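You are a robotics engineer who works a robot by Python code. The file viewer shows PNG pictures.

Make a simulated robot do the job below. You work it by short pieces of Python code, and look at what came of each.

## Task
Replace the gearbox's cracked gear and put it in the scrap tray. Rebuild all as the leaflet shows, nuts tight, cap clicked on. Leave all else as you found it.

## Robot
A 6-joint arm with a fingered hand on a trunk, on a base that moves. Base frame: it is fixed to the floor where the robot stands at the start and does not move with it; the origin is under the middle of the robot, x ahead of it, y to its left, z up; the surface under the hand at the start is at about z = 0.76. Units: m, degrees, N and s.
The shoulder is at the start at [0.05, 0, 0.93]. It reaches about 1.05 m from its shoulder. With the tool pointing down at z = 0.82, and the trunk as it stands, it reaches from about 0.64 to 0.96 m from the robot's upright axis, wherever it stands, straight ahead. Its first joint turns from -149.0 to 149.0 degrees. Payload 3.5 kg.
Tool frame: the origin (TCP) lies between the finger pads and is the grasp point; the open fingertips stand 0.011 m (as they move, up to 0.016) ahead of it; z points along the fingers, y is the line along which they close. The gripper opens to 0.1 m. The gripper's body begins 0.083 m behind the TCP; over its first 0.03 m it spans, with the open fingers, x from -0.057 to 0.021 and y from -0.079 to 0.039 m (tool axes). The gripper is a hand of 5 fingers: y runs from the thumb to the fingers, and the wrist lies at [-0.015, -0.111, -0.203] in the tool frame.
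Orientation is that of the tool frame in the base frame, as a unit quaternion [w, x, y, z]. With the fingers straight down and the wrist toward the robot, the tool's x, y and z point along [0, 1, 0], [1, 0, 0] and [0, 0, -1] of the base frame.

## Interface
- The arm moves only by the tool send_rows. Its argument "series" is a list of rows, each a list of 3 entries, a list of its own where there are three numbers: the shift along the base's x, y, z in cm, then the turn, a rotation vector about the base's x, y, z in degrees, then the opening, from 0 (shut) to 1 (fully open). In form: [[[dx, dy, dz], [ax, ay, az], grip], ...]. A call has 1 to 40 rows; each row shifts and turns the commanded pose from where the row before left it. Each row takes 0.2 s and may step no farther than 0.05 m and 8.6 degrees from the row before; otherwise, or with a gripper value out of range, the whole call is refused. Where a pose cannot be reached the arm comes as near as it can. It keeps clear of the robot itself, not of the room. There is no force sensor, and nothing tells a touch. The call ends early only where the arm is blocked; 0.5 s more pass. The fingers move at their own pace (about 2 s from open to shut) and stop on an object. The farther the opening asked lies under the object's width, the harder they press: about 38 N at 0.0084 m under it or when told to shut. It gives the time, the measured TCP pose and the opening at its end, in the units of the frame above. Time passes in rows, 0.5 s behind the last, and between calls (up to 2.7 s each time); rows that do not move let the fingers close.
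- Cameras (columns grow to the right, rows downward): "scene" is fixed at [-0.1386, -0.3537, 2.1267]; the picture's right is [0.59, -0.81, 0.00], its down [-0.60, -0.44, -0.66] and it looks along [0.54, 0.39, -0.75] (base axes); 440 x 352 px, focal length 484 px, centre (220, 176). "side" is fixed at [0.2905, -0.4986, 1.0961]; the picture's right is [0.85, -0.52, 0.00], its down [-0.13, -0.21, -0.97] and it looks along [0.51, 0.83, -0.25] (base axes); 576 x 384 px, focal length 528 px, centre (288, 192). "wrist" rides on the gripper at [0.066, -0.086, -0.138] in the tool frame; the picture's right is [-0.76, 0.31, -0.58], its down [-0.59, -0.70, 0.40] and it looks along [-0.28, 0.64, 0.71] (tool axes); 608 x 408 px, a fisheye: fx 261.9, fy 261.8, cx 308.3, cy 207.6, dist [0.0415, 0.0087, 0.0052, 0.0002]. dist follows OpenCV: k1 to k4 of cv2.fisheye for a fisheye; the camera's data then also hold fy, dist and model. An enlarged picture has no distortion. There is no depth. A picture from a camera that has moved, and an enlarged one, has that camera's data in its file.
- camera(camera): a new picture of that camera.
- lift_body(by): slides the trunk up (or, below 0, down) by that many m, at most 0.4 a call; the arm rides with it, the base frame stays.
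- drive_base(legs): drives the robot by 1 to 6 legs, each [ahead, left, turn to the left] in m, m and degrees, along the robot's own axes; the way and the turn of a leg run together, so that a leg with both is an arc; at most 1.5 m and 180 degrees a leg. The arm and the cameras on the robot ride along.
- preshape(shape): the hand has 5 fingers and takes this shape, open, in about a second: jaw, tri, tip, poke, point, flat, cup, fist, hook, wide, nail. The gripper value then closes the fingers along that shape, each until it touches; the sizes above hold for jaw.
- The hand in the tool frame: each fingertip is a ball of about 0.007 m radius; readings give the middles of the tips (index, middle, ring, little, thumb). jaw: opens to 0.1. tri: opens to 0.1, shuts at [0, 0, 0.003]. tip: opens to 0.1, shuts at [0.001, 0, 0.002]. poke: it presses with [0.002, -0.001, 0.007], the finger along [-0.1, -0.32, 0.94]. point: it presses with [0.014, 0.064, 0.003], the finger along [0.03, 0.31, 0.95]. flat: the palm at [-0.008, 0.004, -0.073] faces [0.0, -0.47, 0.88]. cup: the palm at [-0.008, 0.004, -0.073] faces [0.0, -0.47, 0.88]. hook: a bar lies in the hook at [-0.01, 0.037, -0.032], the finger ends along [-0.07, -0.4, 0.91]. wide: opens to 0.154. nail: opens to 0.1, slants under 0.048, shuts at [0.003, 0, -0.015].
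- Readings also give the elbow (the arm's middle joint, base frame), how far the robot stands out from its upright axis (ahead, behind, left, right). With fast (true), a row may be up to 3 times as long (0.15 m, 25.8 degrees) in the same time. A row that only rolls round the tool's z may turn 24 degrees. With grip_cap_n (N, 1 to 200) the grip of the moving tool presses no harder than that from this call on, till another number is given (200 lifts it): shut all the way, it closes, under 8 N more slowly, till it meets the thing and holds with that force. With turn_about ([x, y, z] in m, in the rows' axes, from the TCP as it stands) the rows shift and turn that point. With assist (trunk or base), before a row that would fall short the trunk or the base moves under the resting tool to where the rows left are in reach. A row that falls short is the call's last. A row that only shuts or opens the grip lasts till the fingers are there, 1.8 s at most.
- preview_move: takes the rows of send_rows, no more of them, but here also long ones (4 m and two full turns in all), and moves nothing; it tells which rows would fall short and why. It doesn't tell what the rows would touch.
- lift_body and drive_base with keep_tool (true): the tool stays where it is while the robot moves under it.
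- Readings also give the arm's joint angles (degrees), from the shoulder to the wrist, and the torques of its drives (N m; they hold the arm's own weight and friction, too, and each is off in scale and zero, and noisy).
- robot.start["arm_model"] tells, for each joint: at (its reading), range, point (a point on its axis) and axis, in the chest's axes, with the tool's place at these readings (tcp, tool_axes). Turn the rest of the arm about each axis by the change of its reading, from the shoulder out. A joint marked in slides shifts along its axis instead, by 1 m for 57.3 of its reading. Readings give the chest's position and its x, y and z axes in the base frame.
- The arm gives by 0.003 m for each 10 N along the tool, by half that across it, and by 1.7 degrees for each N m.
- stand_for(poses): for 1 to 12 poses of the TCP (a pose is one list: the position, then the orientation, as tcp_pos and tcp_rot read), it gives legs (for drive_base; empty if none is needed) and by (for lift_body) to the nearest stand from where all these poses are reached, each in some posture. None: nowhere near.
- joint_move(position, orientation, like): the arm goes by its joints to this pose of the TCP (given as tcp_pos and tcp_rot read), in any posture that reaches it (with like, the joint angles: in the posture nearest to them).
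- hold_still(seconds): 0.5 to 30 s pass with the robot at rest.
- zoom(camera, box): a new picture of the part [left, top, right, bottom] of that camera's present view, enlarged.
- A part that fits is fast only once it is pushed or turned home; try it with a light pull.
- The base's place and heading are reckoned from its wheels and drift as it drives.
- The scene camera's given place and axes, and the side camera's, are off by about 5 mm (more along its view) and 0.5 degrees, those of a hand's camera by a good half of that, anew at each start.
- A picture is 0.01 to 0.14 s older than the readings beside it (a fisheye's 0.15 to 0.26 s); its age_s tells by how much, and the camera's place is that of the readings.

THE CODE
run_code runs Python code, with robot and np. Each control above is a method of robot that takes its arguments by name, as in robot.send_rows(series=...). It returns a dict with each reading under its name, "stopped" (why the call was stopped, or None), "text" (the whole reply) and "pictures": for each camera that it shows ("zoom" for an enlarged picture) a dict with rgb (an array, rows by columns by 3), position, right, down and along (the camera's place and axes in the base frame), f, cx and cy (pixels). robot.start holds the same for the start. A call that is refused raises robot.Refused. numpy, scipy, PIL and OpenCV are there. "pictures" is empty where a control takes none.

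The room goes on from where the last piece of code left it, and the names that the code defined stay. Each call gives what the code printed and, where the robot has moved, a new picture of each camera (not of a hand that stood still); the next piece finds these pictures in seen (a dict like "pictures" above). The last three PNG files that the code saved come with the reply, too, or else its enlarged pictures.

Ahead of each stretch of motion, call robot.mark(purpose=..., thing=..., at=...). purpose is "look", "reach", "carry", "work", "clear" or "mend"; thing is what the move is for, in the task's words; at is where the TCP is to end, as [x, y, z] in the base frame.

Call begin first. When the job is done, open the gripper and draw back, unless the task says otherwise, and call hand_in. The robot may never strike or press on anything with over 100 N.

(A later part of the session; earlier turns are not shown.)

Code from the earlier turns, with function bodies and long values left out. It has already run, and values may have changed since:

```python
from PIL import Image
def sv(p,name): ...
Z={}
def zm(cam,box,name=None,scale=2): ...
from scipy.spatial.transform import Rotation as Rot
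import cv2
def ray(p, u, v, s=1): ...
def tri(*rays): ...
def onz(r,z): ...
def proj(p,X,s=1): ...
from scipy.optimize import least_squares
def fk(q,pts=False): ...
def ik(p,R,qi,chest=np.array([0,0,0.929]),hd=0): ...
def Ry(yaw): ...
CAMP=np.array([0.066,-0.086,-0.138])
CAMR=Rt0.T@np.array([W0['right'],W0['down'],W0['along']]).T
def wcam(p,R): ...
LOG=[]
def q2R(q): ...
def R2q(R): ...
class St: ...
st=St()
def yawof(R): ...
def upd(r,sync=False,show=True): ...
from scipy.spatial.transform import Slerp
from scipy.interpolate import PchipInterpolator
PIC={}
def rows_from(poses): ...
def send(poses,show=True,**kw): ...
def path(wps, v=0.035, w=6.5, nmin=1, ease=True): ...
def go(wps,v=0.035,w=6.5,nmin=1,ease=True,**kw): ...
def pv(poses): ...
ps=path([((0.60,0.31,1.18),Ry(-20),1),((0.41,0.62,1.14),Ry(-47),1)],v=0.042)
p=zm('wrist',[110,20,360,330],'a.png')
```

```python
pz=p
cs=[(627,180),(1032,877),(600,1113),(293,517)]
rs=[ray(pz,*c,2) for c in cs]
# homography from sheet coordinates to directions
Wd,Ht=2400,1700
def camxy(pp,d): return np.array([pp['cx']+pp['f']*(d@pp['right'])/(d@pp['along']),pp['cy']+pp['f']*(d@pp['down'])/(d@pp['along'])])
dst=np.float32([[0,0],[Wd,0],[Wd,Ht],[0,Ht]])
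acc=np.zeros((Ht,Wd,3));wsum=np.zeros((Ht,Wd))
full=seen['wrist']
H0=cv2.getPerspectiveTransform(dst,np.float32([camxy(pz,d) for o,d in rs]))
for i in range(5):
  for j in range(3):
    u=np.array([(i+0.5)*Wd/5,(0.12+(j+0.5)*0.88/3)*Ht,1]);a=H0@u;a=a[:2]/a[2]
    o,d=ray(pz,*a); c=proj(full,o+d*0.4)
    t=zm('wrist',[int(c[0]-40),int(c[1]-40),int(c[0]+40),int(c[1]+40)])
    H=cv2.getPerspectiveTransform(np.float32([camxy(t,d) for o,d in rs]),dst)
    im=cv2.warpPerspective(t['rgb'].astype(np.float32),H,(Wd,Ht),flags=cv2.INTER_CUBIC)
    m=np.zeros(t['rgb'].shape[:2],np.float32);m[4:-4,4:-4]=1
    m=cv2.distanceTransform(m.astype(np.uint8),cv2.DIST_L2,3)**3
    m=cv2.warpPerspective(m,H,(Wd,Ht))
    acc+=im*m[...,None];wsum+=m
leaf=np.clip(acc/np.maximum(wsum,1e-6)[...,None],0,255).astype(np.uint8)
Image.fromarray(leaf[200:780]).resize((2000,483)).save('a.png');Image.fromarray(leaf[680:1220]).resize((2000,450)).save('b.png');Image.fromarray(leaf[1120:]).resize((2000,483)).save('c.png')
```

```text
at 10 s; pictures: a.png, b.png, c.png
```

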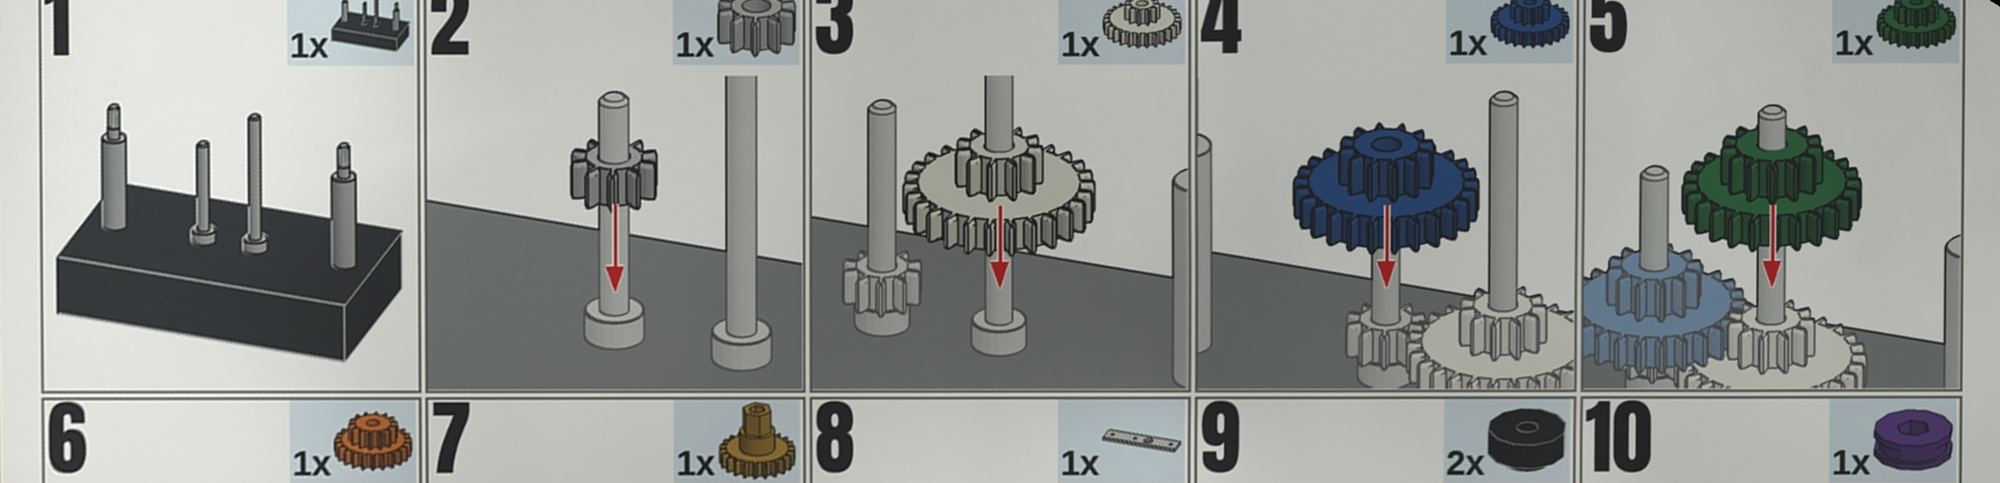

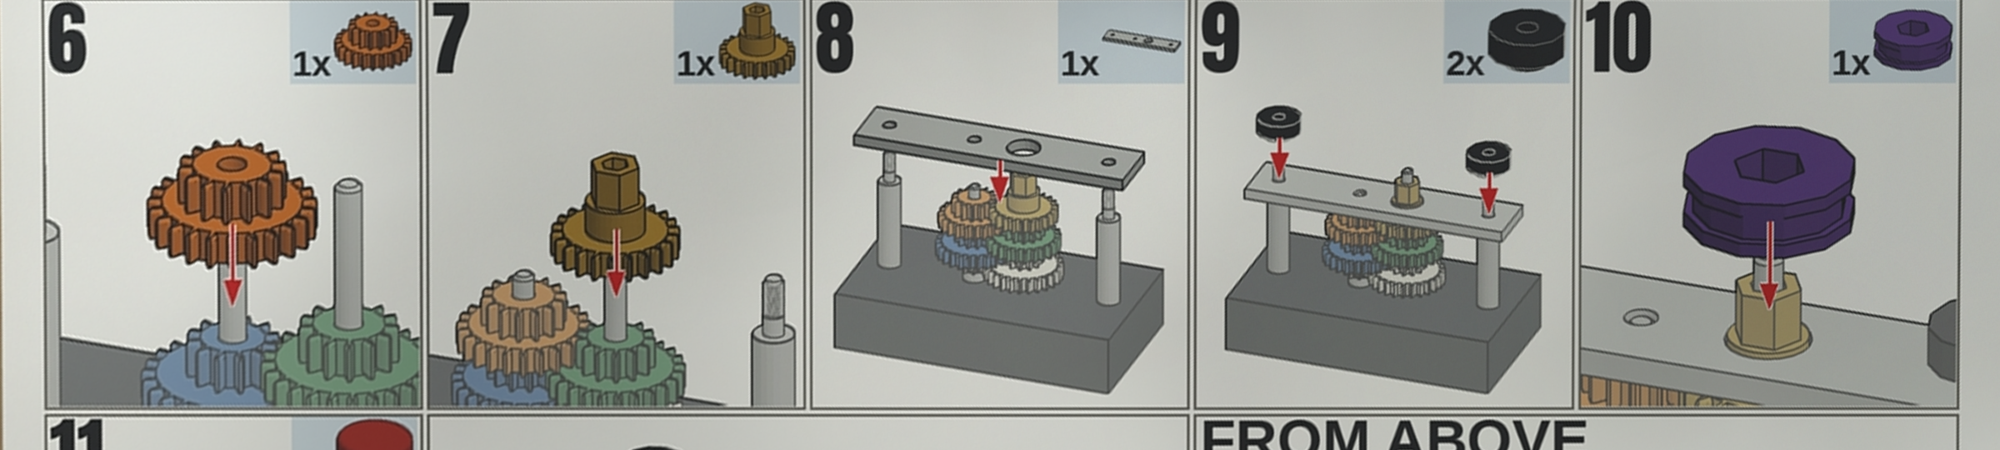

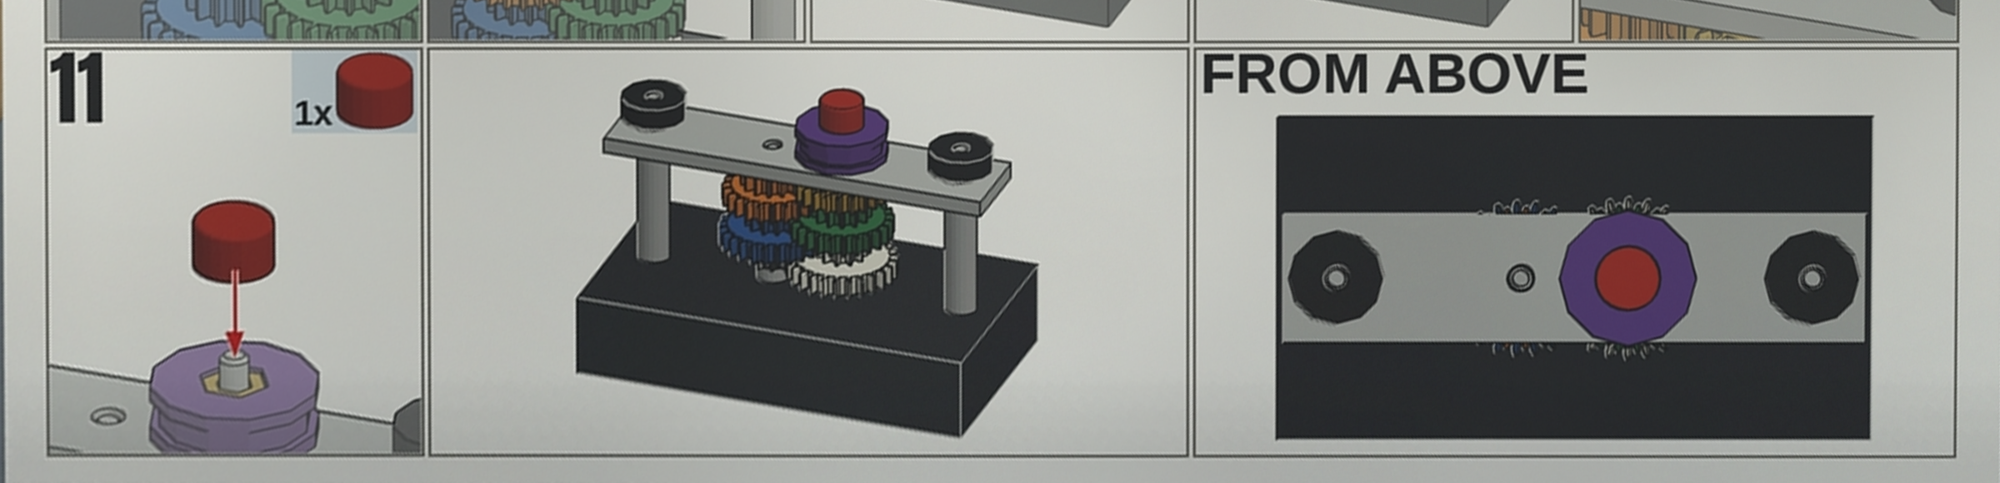

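```python
Image.fromarray(leaf).save('leaflet.jpg')
REF={}
REF['s_top']=zm('side',[130,160,226,224],'a.png')
REF['s_low']=zm('side',[130,195,226,259],'b.png')
REF['s_sp']=zm('side',[220,176,316,240],'c.png')
REF['c']=zm('scene',[158,195,231,254])
REF['c_sp']=zm('scene',[168,142,241,201])
REF['side']=seen['side'];REF['scene']=seen['scene']
robot.mark(purpose='reach',thing='cap',at=[0.558,0.244,0.926])
r=upd(robot.preshape(shape='tri'))
print(r['fingertips'])
```

```text
t 10.7 stopped None tcp [0.4094 0.619  1.1418] yaw -46.7 z [ 0.0004  0.0045 -1.    ] w 0.0999 | err mm [-0.6 -1.   1.8] rot [ 0.26 -0.02  0.33] 
   tq [1.27, 16.17, 1.2, 5.14, -0.57, -0.06, -0.01] q [-56.9, 106.2, 0.0, 13.0, -38.4, -110.8, 90.9]
[[0.0089, 0.0549, -0.0008], [-0.009, 0.0569, 0.004], [-0.025, -0.0162, -0.0373], [-0.0353, -0.0134, -0.0399], [0.0001, -0.058, 0.003]]
at 11 s; pictures: scene, wrist, side, a.png, b.png, c.png
```

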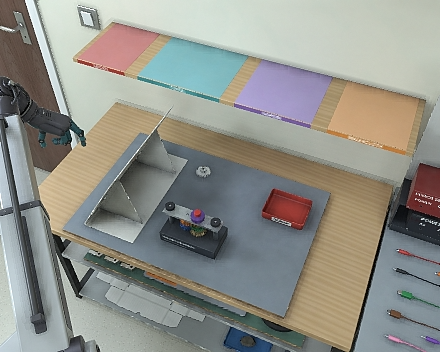

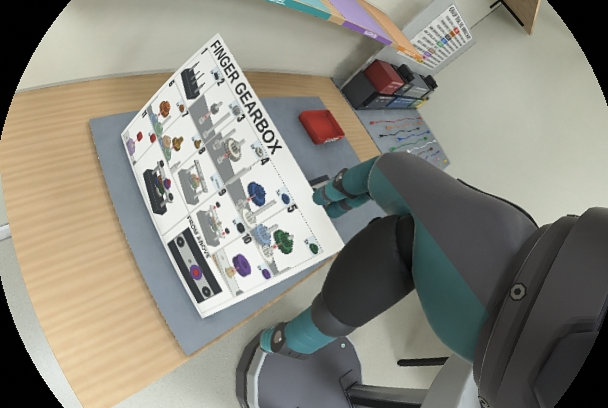

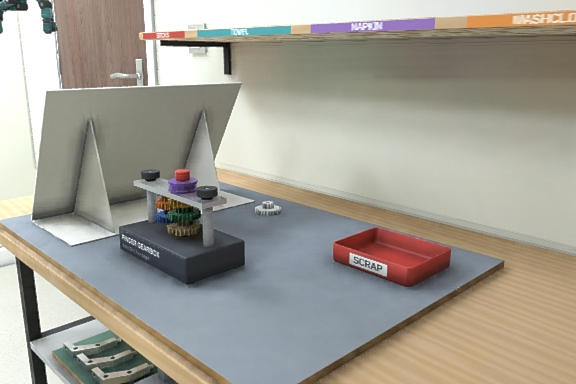

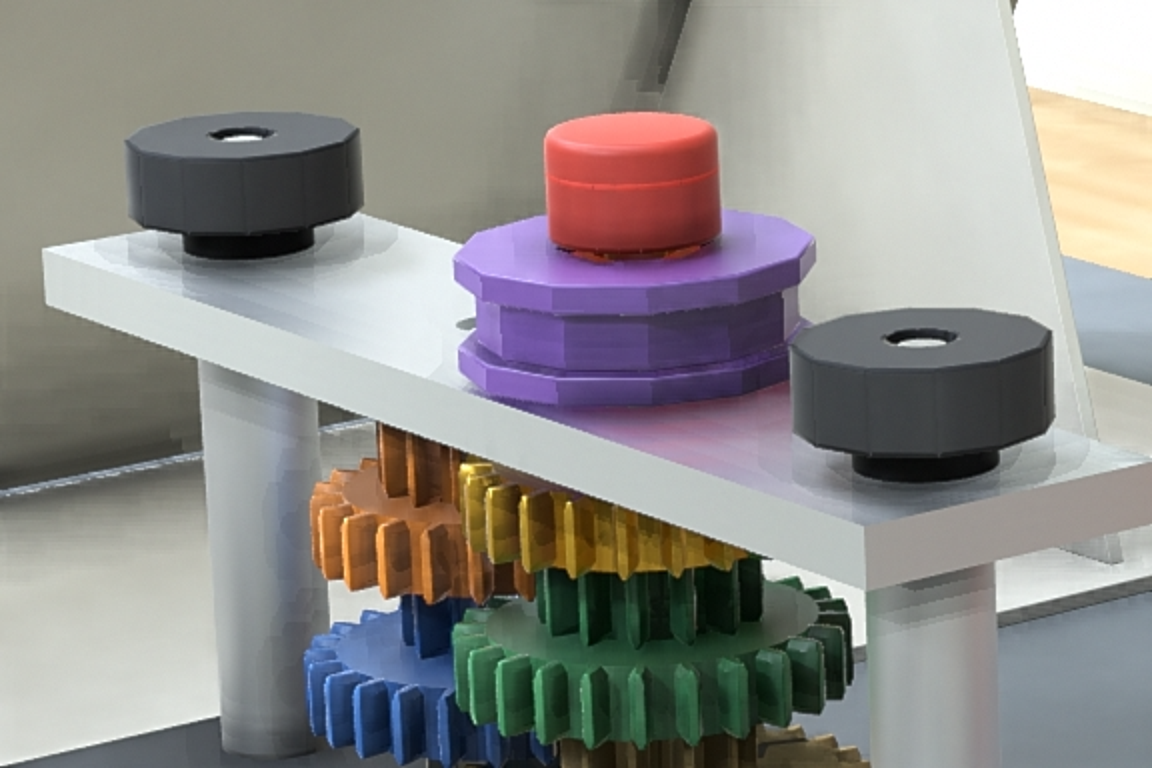

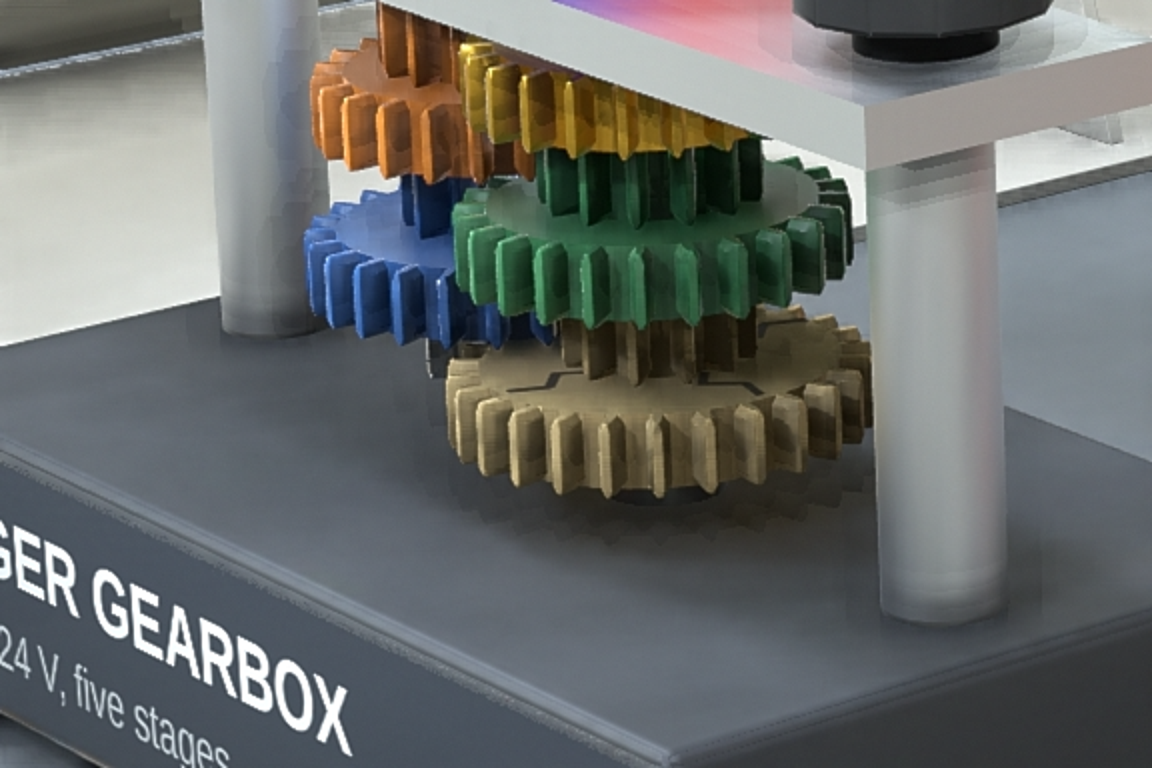

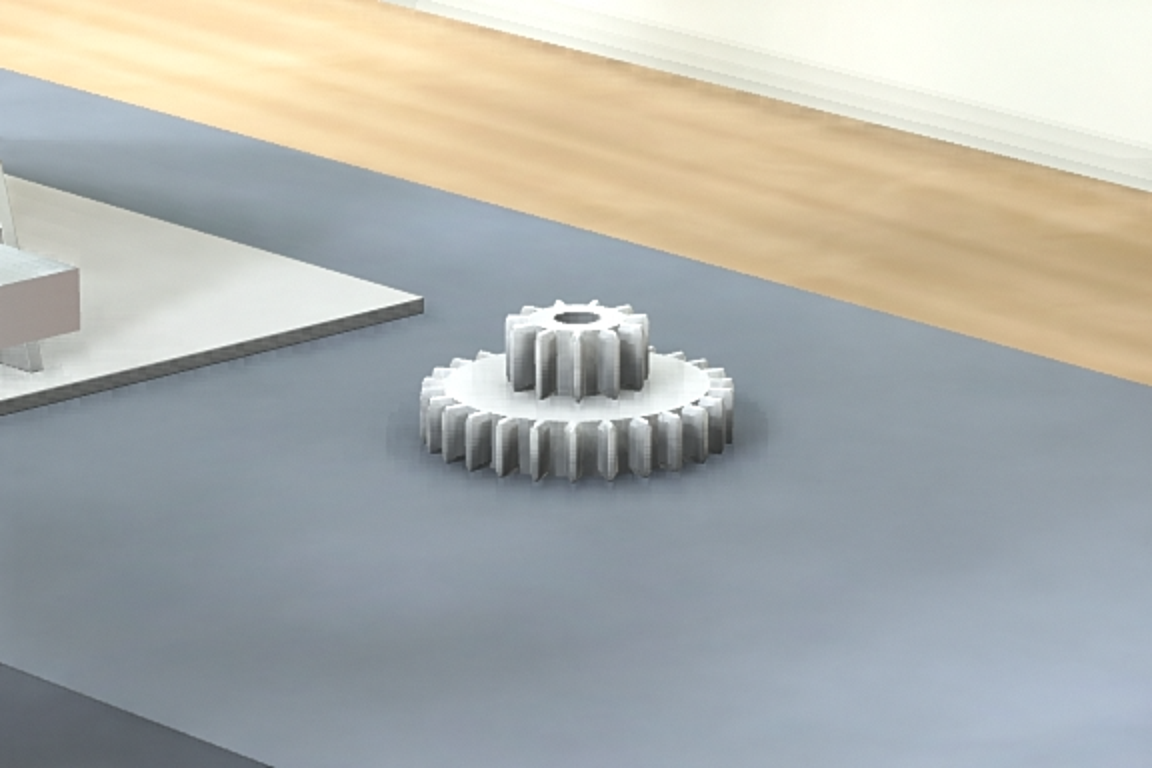

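```python
def wz(X,half=30,name=None,scale=2,full=None):
    f=full or robot.camera(camera='wrist')['pictures']['wrist']
    c=proj(f,X); 
    l=int(np.clip(round(c[0]-half),0,608-2*half));t=int(np.clip(round(c[1]-half),0,408-2*half))
    return zm('wrist',[l,t,l+2*half,t+2*half],name,scale)
def fz(cam,X,name=None,scale=2,k=6):
    f=REF[cam]; c=proj(f,X); H,W=f['rgb'].shape[:2]; w,h=int(round(W/k)),int(round(H/k))
    l=int(np.clip(round(c[0]-w/2),0,W-w));t=int(np.clip(round(c[1]-h/2),0,H-h))
    return zm(cam,[l,t,l+w,t+h],name,scale)
def rec(key,**pics):
    PIC[key]=dict(pics,tcp=st.mp.copy(),R=st.mR.copy(),cp=st.p.copy(),cR=st.R.copy(),tips=np.array(st.r['fingertips']),q=st.q.copy())
r=go([((0.50,0.44,1.13),Ry(-22),0.9),((0.548,0.275,1.04),Ry(5),0.6)],v=0.042)
print(r['fingertips'])
rec('p1',a=wz([0.553,0.26,0.9],85,'a.png'))
```

```text
t 13.6 stopped None tcp [0.5476 0.2763 1.0413] yaw 5.1 z [ 0.0012  0.0043 -1.    ] w 0.0592 | err mm [-0.4  1.3  1.3] rot [ 0.25 -0.07  0.11] 
   tq [0.24, 12.56, 1.1, 3.15, -0.07, 0.97, 0.04] q [-15.1, 100.8, 0.0, 1.9, -6.3, -64.3, 10.8]
[[0.008, 0.0311, 0.0057], [-0.0089, 0.0336, 0.0041], [-0.0238, -0.017, -0.0426], [-0.0329, -0.0163, -0.0516], [0.0014, -0.0275, 0.0027]]
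at 14 s; pictures: scene, wrist, side, a.png
```

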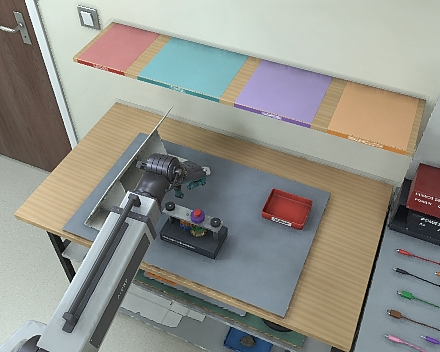

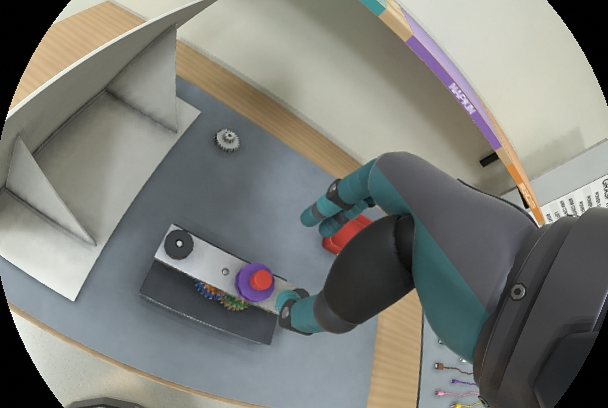

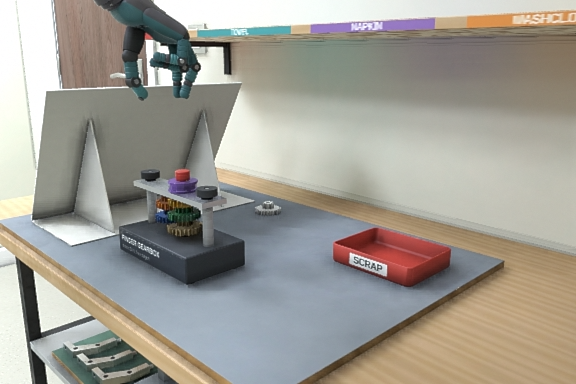

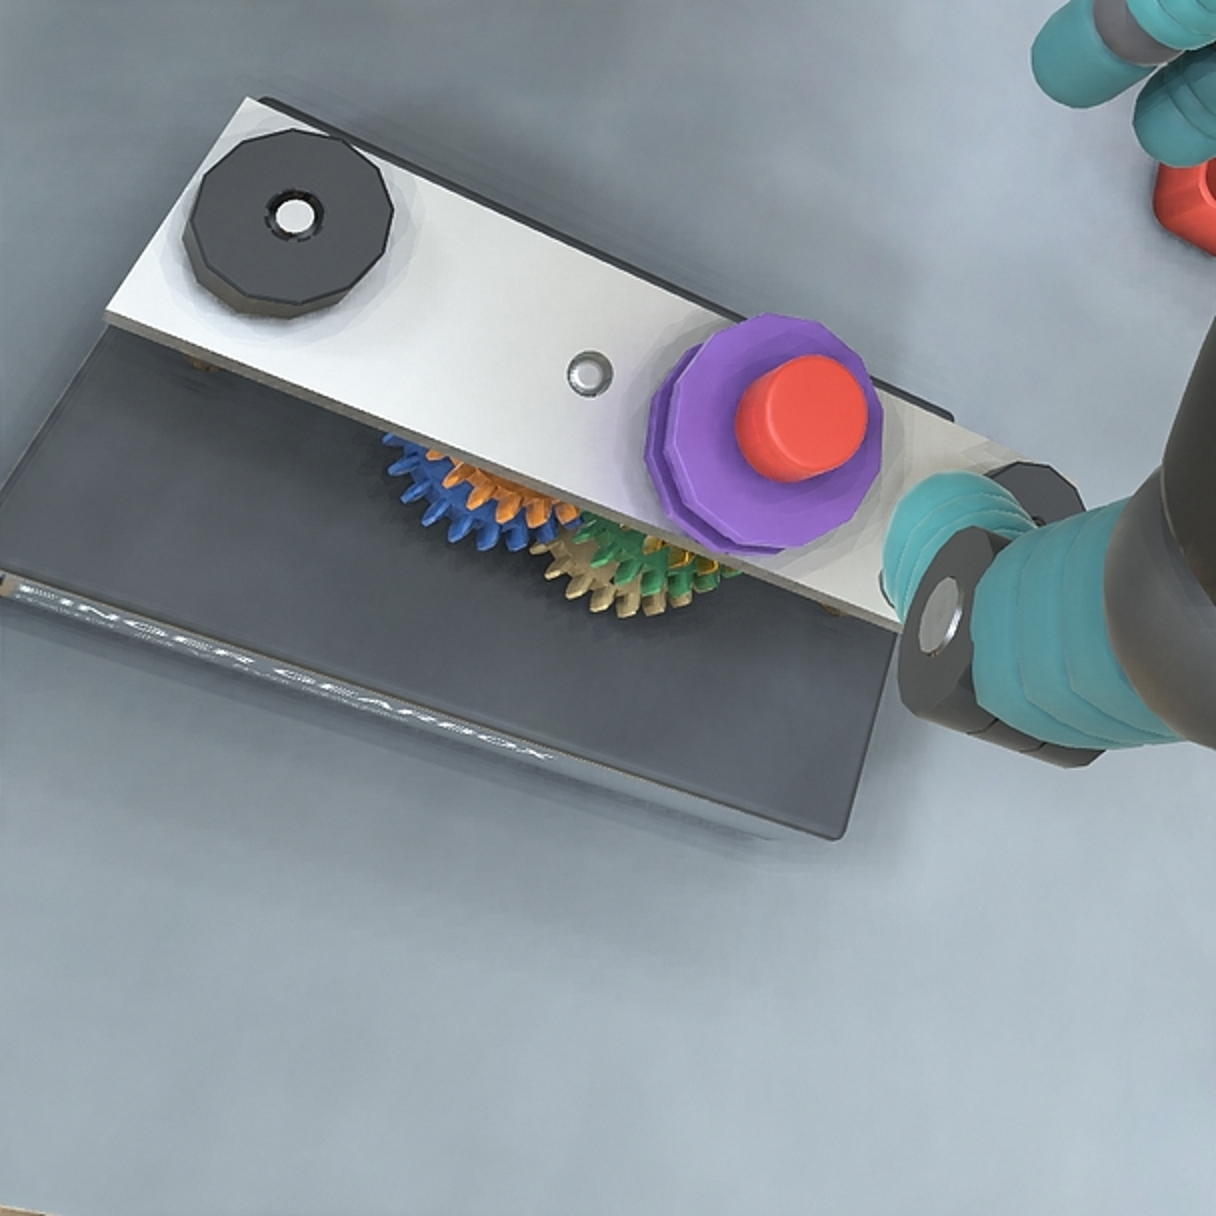

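```python
a=PIC['p1']['a']
print({k:v for k,v in a.items() if k!='rgb'})
for n,u,z in [('studL',(295,216),0.914),('shaftA',(589,374),0.898),('cap',(817,413),0.930),('plFL',(106,309),0.899),('plBL',(248,98),0.899),('baseFR',(840,838),0.827)]:
    print(n,onz(ray(a,*u,2),z))
z0=PIC['p0']['z']
for n,u,z in [('studL',(5.5,49),0.914),('studR',(242,110.5),0.914),('shaftA',(121,82.5),0.898),('cap',(156,85),0.930)]:
    print(n,onz(ray(z0,*u),z))
r=robot.camera(camera='side'); print(r['text'])
PIC['p1']['s']=fz('side',st.mp,'b.png'); PIC['p1']['c']=fz('scene',st.mp,'c.png')
def mark_pts(p,pts,name,s=2,r=None,col=(255,255,0)):
    im=cv2.resize(p['rgb'],None,fx=s,fy=s,interpolation=cv2.INTER_CUBIC)
    for X in pts:
        u=proj(p,X,s); rr=3 if r is None else p['f']*s*r/((np.array(X)-p['position'])@p['along'])
        cv2.circle(im,(int(u[0]*16),int(u[1]*16)),int(rr*16),col,1,cv2.LINE_AA,4)
    Image.fromarray(im).save(name)
tips=np.array(r.get('fingertips',st.r['fingertips']))
mark_pts(PIC['p1']['s'],[st.mp+st.mR@t for t in tips],'b.png',r=0.007)
mark_pts(PIC['p1']['c'],[st.mp+st.mR@t for t in tips],'c.png',r=0.007)
mark_pts(a,[st.mp+st.mR@t for t in tips],'a.png',r=0.007)
```

```text
{'position': array([0.4561, 0.3315, 1.1788]), 'right': array([ 0.3708, -0.7309,  0.5729]), 'down': array([-0.6486, -0.6453, -0.4036]), 'along': array([ 0.6647, -0.2219, -0.7134]), 'f': 731.6, 'cx': 537.5, 'cy': -1.2, 'age_s': 0.157}
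studL [0.547  0.3491 0.914 ]
shaftA [0.5605 0.2912 0.898 ]
cap [0.5673 0.2577 0.93  ]
plFL [0.5228 0.3612 0.899 ]
plBL [0.564  0.3702 0.899 ]
baseFR [0.535  0.1705 0.827 ]
studL [0.5513 0.3418 0.914 ]
studR [0.5851 0.1898 0.914 ]
shaftA [0.5639 0.2834 0.898 ]
cap [0.572  0.2489 0.93  ]
taken
at 14 s; pictures: b.png, c.png, a.png
```

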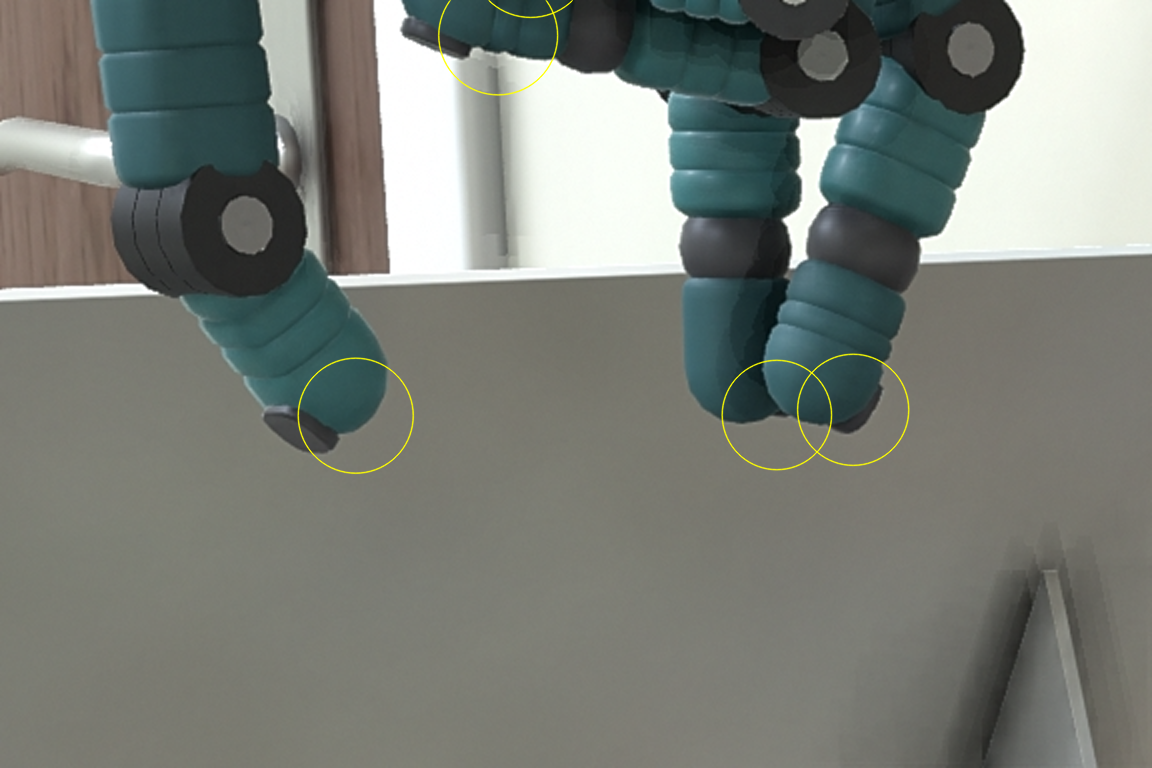

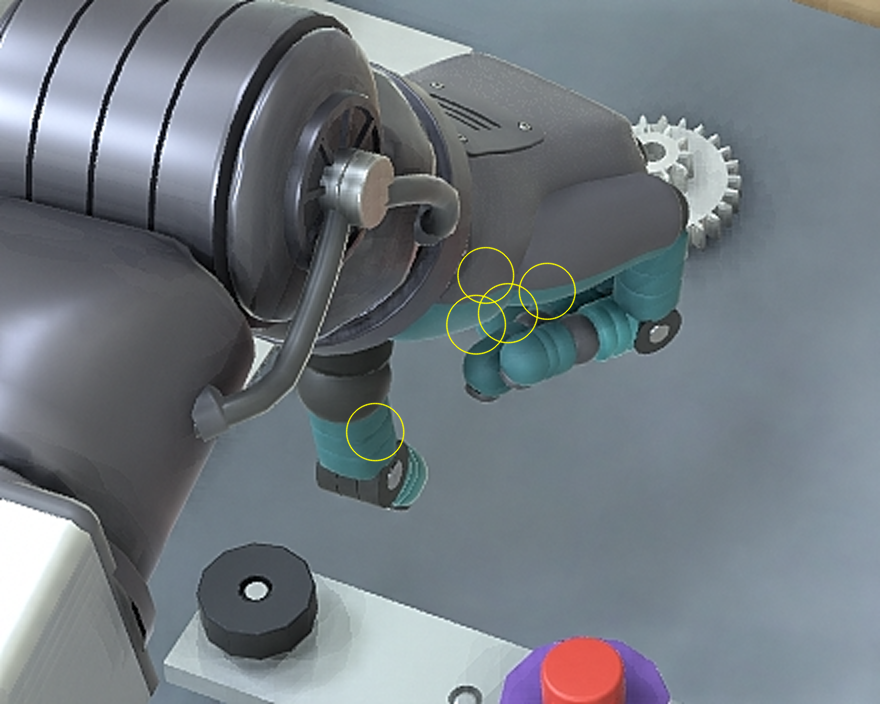

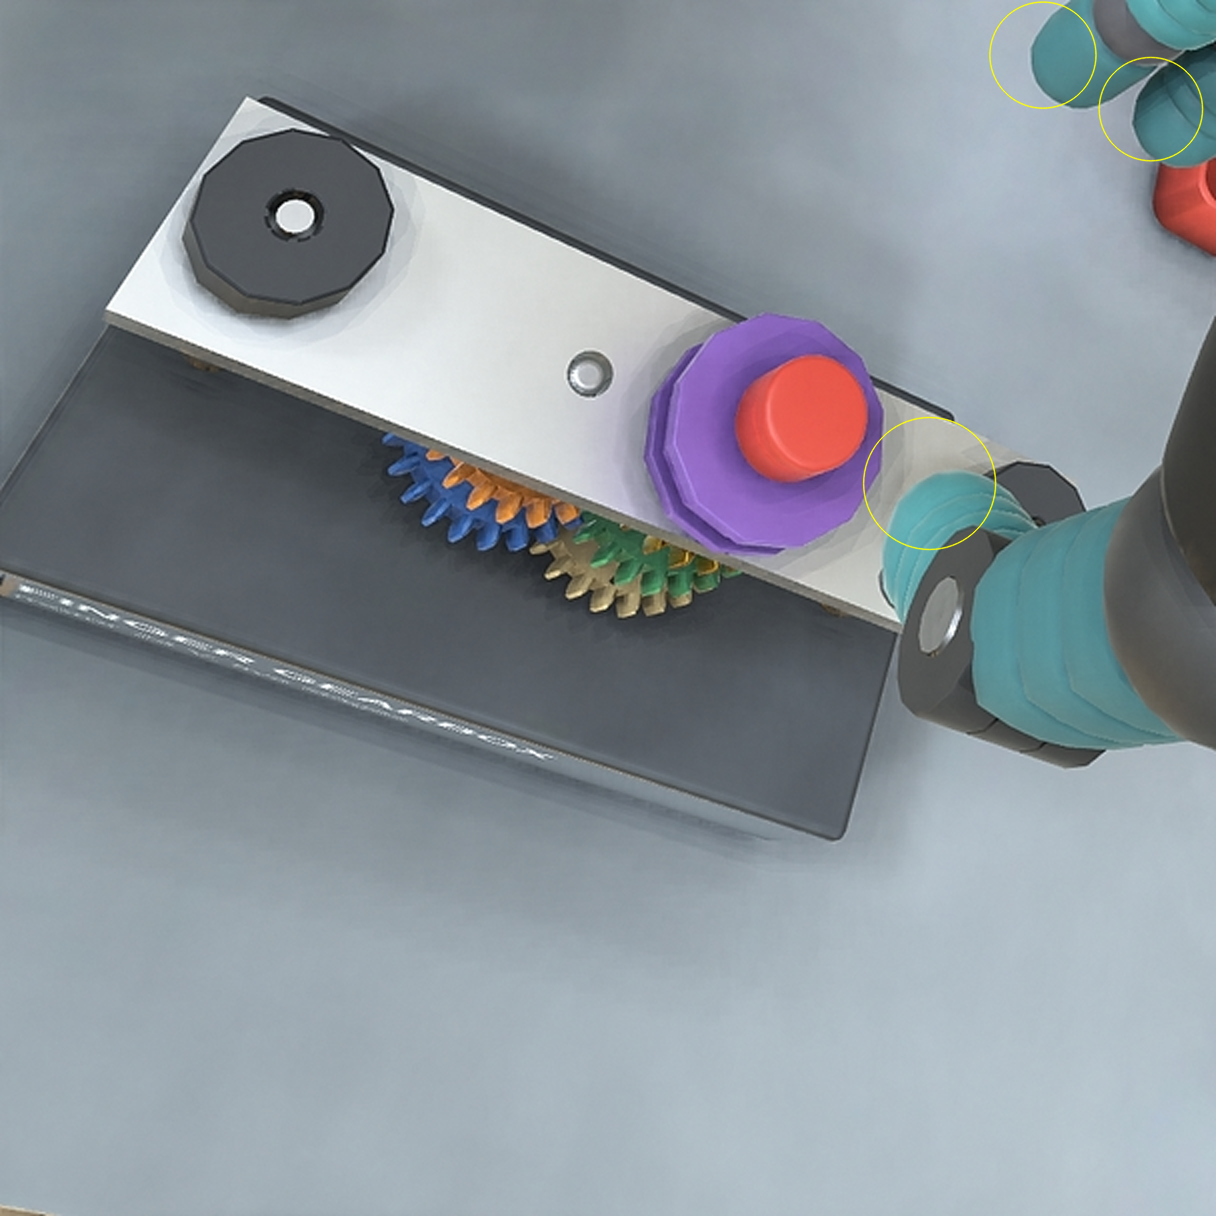

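```python
FT={'studL':[0.5363,0.3377,0.914],'studR':[0.5703,0.1833,0.914],'shA':[0.550,0.279,0.898],'cap':[0.5582,0.2443,0.9298],
'plFL':[0.5116,0.3504,0.8987],'plFR':[0.553,0.1605,0.8989],'plBR':[0.5946,0.17,0.8993],'plBL':[0.553,0.360,0.899],
'footF':[0.8124,0.4962,0.7889],'footN':[0.4163,0.4139,0.7872],'topF':[0.8075,0.5415,1.0415],'topN':[0.411,0.459,1.0415],
'labTL':[0.7575,0.0875,0.8119],'labTR':[0.7727,0.0204,0.8125],'matBR':[0.9882,-0.0162,0.786],'spare':[0.7965,0.4054,0.8097]}
SH={}
def sheet(items,name,cell=240,src=80,cols=6):
    # items: (viewkey, feat, picture, X)
    rows=(len(items)+cols-1)//cols
    im=np.zeros((rows*cell,cols*cell,3),np.uint8); meta=[]
    for i,it in enumerate(items):
        vk,f,p,X=it[:4]; sr=it[4] if len(it)>4 else src
        c=proj(p,X); k=cell/sr
        M=np.array([[k,0,cell/2-k*c[0]],[0,k,cell/2-k*c[1]]])
        t=cv2.warpAffine(p['rgb'],M,(cell,cell),flags=cv2.INTER_CUBIC)
        cv2.putText(t,f'{i} {vk} {f}',(3,14),0,0.45,(255,255,0),1,cv2.LINE_AA)
        h=cell//2
        for a,b in [((h-14,h),(h-6,h)),((h+6,h),(h+14,h)),((h,h-14),(h,h-6)),((h,h+6),(h,h+14))]: cv2.line(t,a,b,(255,0,255),1)
        t[-1]=0;t[:,-1]=0
        x0,y0=(i%cols)*cell,(i//cols)*cell
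        im[y0:y0+cell,x0:x0+cell]=t; meta.append((vk,f,p,c,k,x0+cell/2,y0+cell/2))
    Image.fromarray(im).save(name); SH[name]=meta
OBS=[]
def addobs(name,d):
    for i,(x,y) in d.items():
        vk,f,p,c,k,cx,cy=SH[name][i]
        addpx(vk,f,p,c[0]+(x-cx)/k,c[1]+(y-cy)/k)
def addpx(vk,f,p,u,v,s=1,sig=0.7):
    o,d=ray(p,u,v,s); M=np.array([p['right'],p['down'],p['along']])
    dc=np.linalg.solve(M.T,d); dc/=np.linalg.norm(dc)
    OBS.append(dict(v=vk,f=f,d=dc,sig=sig/p['f']*(dc[2] if 'dist' not in p else 1)))
it=[('side',f,fz('side',FT[f]),FT[f]) for f in FT if f!='shA']
it+=[('scene',f,fz('scene',FT[f]),FT[f]) for f in ['footF','topF','labTL','labTR','matBR']]
it+=[('scene','spare',REF['c_sp'],FT['spare'])]+[('scene',f,REF['c'],FT[f]) for f in ['studL','studR','shA','cap','plFL','plFR','plBR']]+[('scene','footN',Z['c2'],FT['footN'],40)]
sheet(it,'a.png')
off=np.array([0.011,0.011,0])
fw=robot.camera(camera='wrist')['pictures']['wrist']; PIC['p1']['full']=fw
it=[('p1',f,wz(np.array(FT[f])+off,30,full=fw),np.array(FT[f])+off,140) for f in ['studL','shA','cap','plFL','plBL','footF','footN','spare','topF']]
off0=np.array([0.014,0.005,0])
it+=[('p0',f,PIC['p0']['z'],np.array(FT[f])+off0,50) for f in ['studL','studR','shA','cap','plFR','plBR','labTL','labTR','matBR']]
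it+=[('p0',f,PIC['p0']['full'],np.array(FT[f])+off0,30) for f in ['footF','spare']]
it+=[('lf',f,pz,np.array(FT[f])+off,50) for f in ['topF','topN','matBR','labTL']]
sheet(it,'b.png')
```

```text
at 14 s; pictures: a.png, b.png
```

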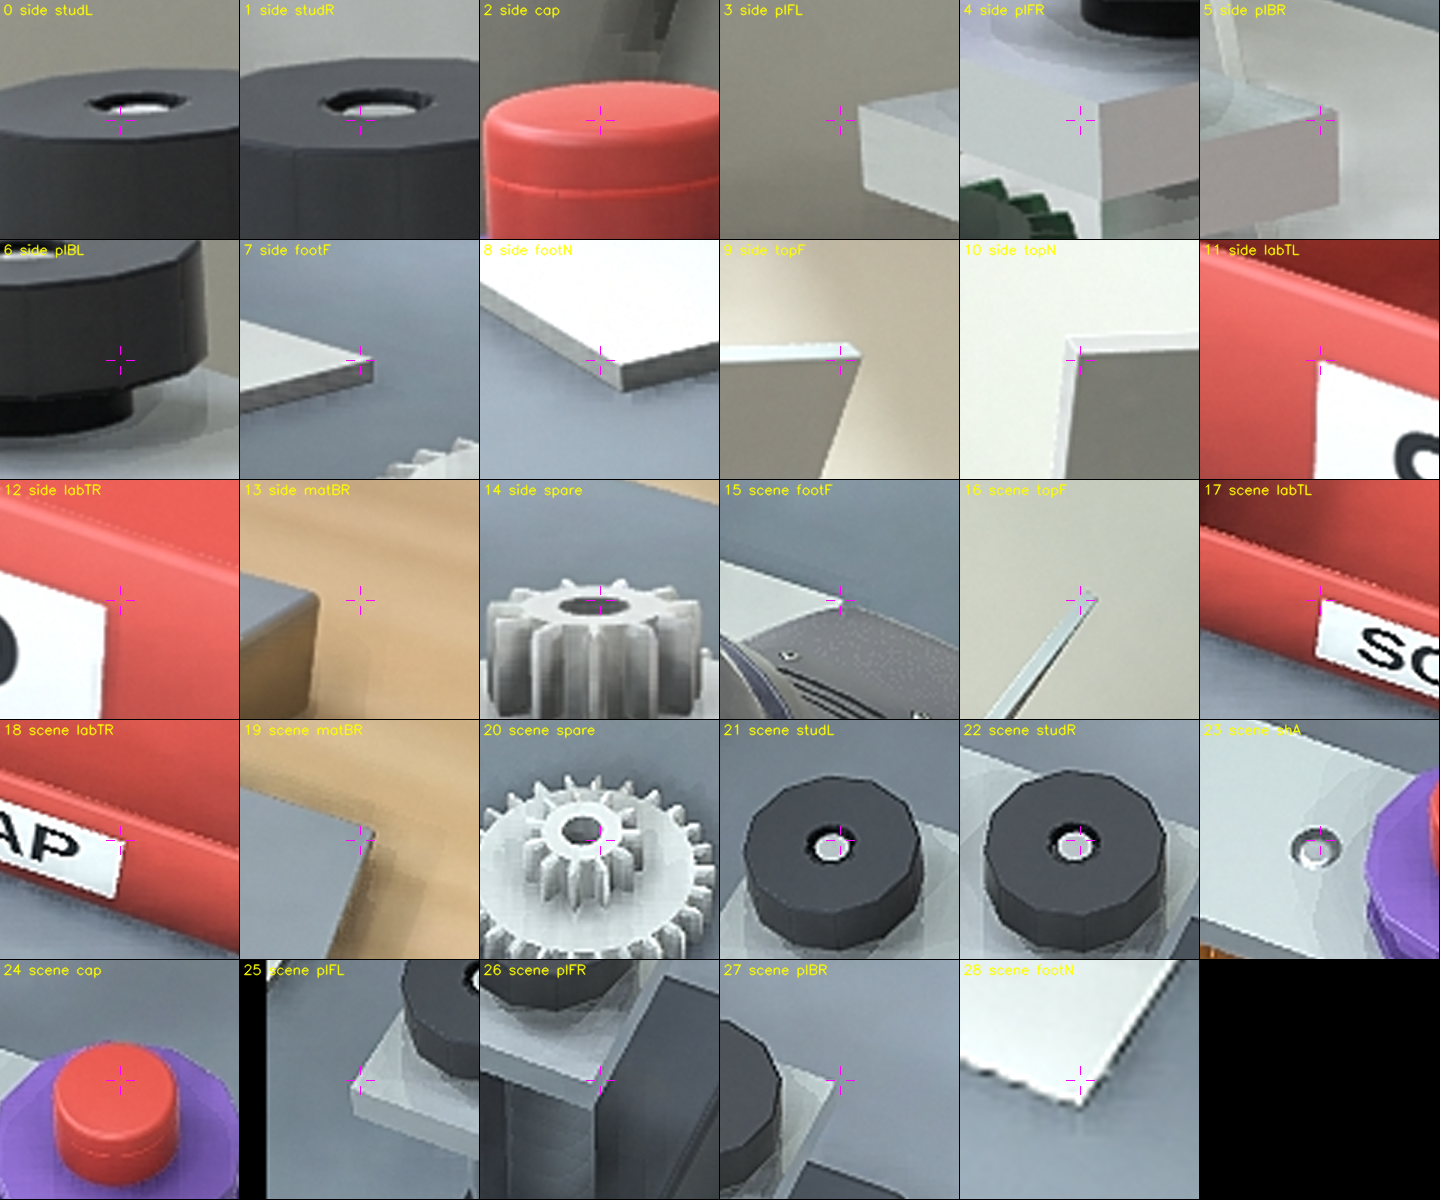

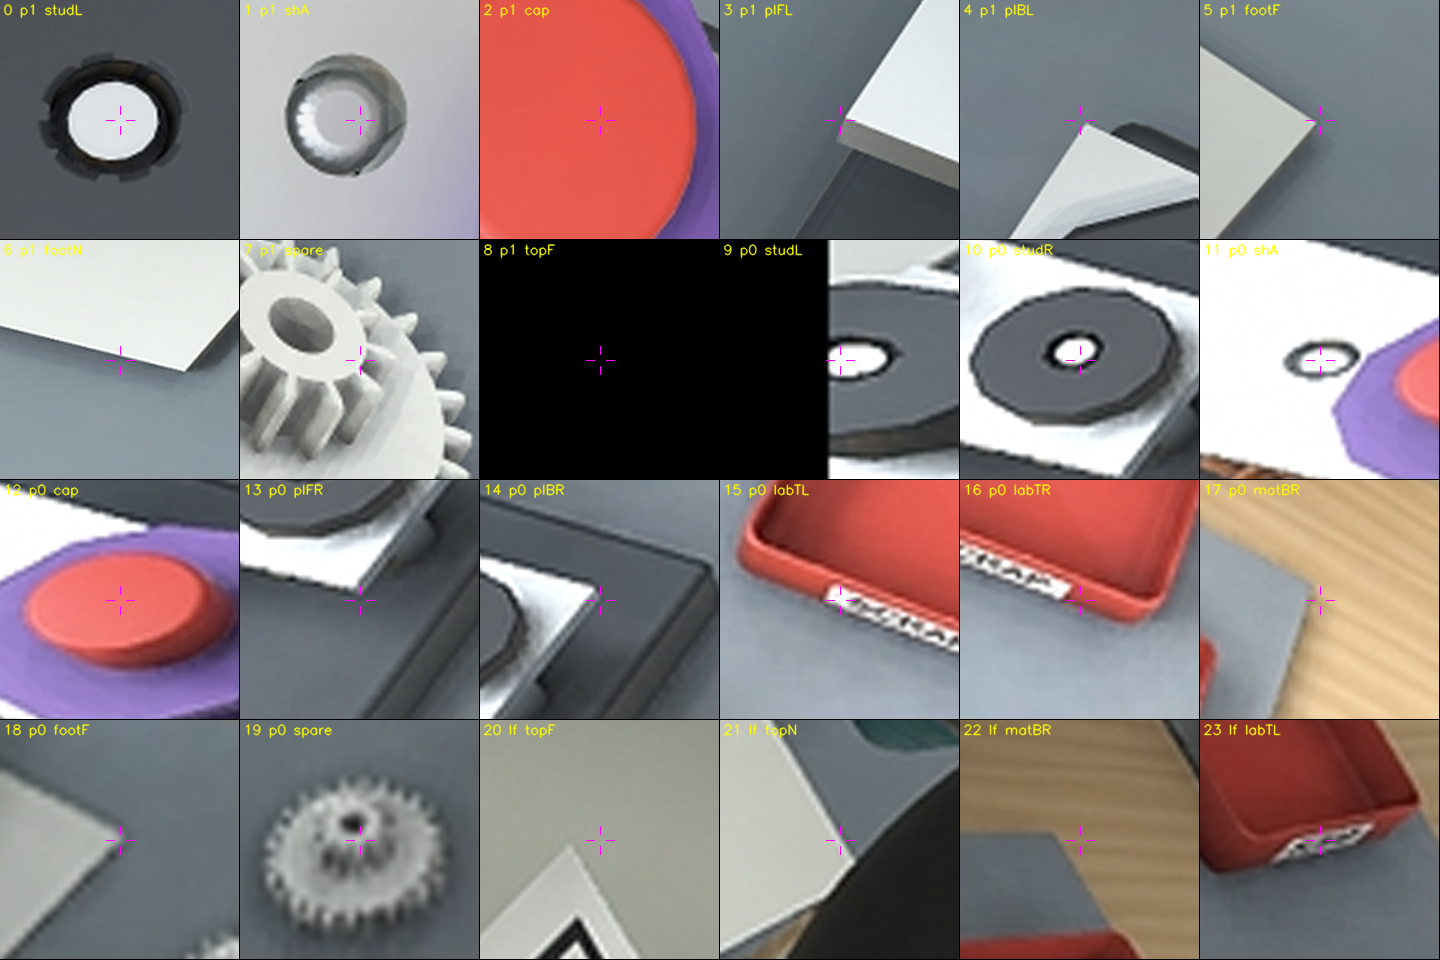

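```python
addobs('a.png',{0:(137,102),1:(378,102),2:(611,107),3:(858,107),4:(1098,104),5:(1338,113),7:(375,358),8:(622,366),9:(850,343),10:(1066,339),11:(1318,361),12:(106,607),13:(320,596),14:(594,606),
 16:(1089,590),17:(1321,599),18:(125,842),19:(376,831),20:(581,830),21:(833,844),22:(1075,843),23:(1316,847),24:(116,1078),25:(351,1086),26:(596,1085),27:(837,1084),28:(1080,1102)})
addobs('b.png',{0:(115,119),1:(346,115),3:(842,119),4:(1085,123),5:(1317,122),6:(185,372),7:(301,325),9:(850,358),10:(1075,351),11:(1322,359),12:(115,598),13:(356,591),14:(595,587),15:(830,589),16:(1072,587),17:(1313,587),18:(121,838),19:(353,822),20:(570,844),22:(1054,834)})
addpx('p1','cap',PIC['p1']['a'],817,413,2)
for o in OBS:
    if o['v']=='p0' and o['f'] in('footF','spare'): o['sig']*=0.6
def cpose(p): return np.array(p['position']),np.array([p['right'],p['down'],p['along']]).T
def orth(M): u,s,v=np.linalg.svd(M); return u@v
VIEW={'side':cpose(REF['side']),'scene':cpose(REF['scene']),'p0':cpose(PIC['p0']['z']),'p1':cpose(PIC['p1']['a']),'lf':cpose(pz)}
def gbpts(g):
    x,y,z,th,hp,hl,hw,hn,uA,uB,hc=g
    e=np.array([-np.sin(th),np.cos(th),0]);n=np.array([np.cos(th),np.sin(th),0]);c=np.array([x,y,z]);k=np.array([0,0,1.])
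    return {'studL':c+e*hp+k*hn,'studR':c-e*hp+k*hn,'shA':c+e*uA,'cap':c+e*uB+k*hc,'plFL':c+e*hl-n*hw,'plFR':c-e*hl-n*hw,'plBL':c+e*hl+n*hw,'plBR':c-e*hl+n*hw}
G0=np.array([0.564,0.271,0.899,np.radians(12.4),0.079,0.097,0.021,0.0155,0.018,-0.018,0.031])
def rv(v): return Rot.from_rotvec(v).as_matrix()
def BA(verbose=True,extra=None):
    gk=gbpts(G0); fs=sorted({o['f'] for o in OBS if o['f'] not in gk and not o['f'].startswith('@')})
    wv=[v for v in VIEW if v not in('side','scene')]
    x0=np.r_[G0,np.zeros(6*3+3),np.zeros(6*len(wv)),np.ravel([FT[f] for f in fs])]
    def un(x):
        g=x[:11];cs=x[11:17];cc=x[17:23];he=x[23:29];od=x[29:32];pw=x[32:32+6*len(wv)].reshape(-1,6);pts=x[32+6*len(wv):].reshape(-1,3)
        Pp=gbpts(g);Pp.update(dict(zip(fs,pts)))
        C={}
        Ro=rv([0,0,od[2]]);to=np.array([od[0],od[1],0])
        for v,c in(('side',cs),('scene',cc)):
            o,M=VIEW[v];M=orth(M);C[v]=(Ro@(o+M@c[:3])+to,Ro@M@rv(c[3:]))
        for v,n in zip(wv,pw):
            o,M=VIEW[v];M=orth(M);tcp=o-M@CAMR.T@CAMP
            Rn=rv(n[3:]);C[v]=(tcp+n[:3]+Rn@(o+M@he[:3]-tcp),Rn@M@rv(he[3:]))
        return g,cs,cc,he,od,pw,Pp,C
    def f(x):
        g,cs,cc,he,od,pw,Pp,C=un(x);r=[]
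        for o in OBS:
            c,M=C[o['v']];X=o['X'] if 'X' in o else Pp[o['f']]
            d=M.T@(X-c);d/=np.linalg.norm(d);r+=list(np.cross(d,o['d'])/o['sig'])
        sp=np.array([.004,.004,.007,.007,.007,.007])
        r+=list(cs/sp)+list(cc/sp)+list(he/(sp*0.6))+list(od/[.005,.005,.006])+list((pw/[.0008,.0008,.0008,.003,.003,.003]).ravel())
        r+=[(g[8]+g[9])/0.0002,(Pp['footF'][2]-Pp['footN'][2])/0.0003,(Pp['topF'][2]-Pp['topN'][2])/0.0003,(Pp['labTL'][2]-Pp['labTR'][2])/0.0003]
        if extra: r+=extra(g,Pp,C)
        return np.array(r)
    s=least_squares(f,x0,x_scale=0.001,loss='soft_l1',f_scale=2)
    g,cs,cc,he,od,pw,Pp,C=un(s.x);cov=np.linalg.inv(s.jac.T@s.jac);sd=np.sqrt(np.diag(cov))
    if verbose:
        print('cost',s.cost,'g',g,np.degrees(g[3]),'\nsd',sd[:11],'\nside',cs,'\nscene',cc,'\nhe',he,sd[23:29],'\nod',od)
        rr=s.fun[:3*len(OBS)].reshape(-1,3)
        print([(o['v'],o['f'],round(float(np.linalg.norm(a)),1)) for o,a in zip(OBS,rr) if np.linalg.norm(a)>2])
        for k in Pp: print(k,Pp[k])
    return g,he,Pp,C,dict(zip(wv,pw))
g,he,Pp,C,pw=BA()
```

```text
cost 18.519644188780745 g [ 0.5667  0.2735  0.8888  0.2228  0.08    0.0982  0.0221  0.0161  0.0181
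 -0.0179  0.0324] 12.764099766738562 
sd [0.002  0.0022 0.0028 0.0031 0.0003 0.0003 0.0001 0.0002 0.0002 0.0002
 0.0002] 
side [ 0.0032  0.0031 -0.0041 -0.0031  0.0027 -0.0034] 
scene [-0.0019 -0.0004  0.0041  0.0056 -0.0012 -0.0038] 
he [ 0.     -0.0012 -0.0028 -0.0018 -0.002  -0.001 ] [0.0021 0.002  0.0026 0.0027 0.0023 0.0026] 
od [ 0.0022 -0.0017  0.0001]
[('scene', 'cap', 4.5)]
studL [0.549  0.3515 0.9049]
studR [0.5844 0.1954 0.9049]
shA [0.5627 0.2911 0.8888]
cap [0.5706 0.256  0.9212]
plFL [0.5234 0.3644 0.8888]
plFR [0.5668 0.1728 0.8888]
plBL [0.5665 0.3741 0.8888]
plBR [0.6099 0.1826 0.8888]
footF [0.8348 0.5163 0.7738]
footN [0.4252 0.4234 0.7738]
labTL [0.7796 0.1012 0.7966]
labTR [0.7953 0.0326 0.7967]
matBR [ 1.0185 -0.0039  0.7702]
spare [0.8195 0.4303 0.7926]
topF [0.8254 0.5576 1.0361]
topN [0.4163 0.4684 1.0361]
at 14 s; pictures: none, as the robot has not moved
```

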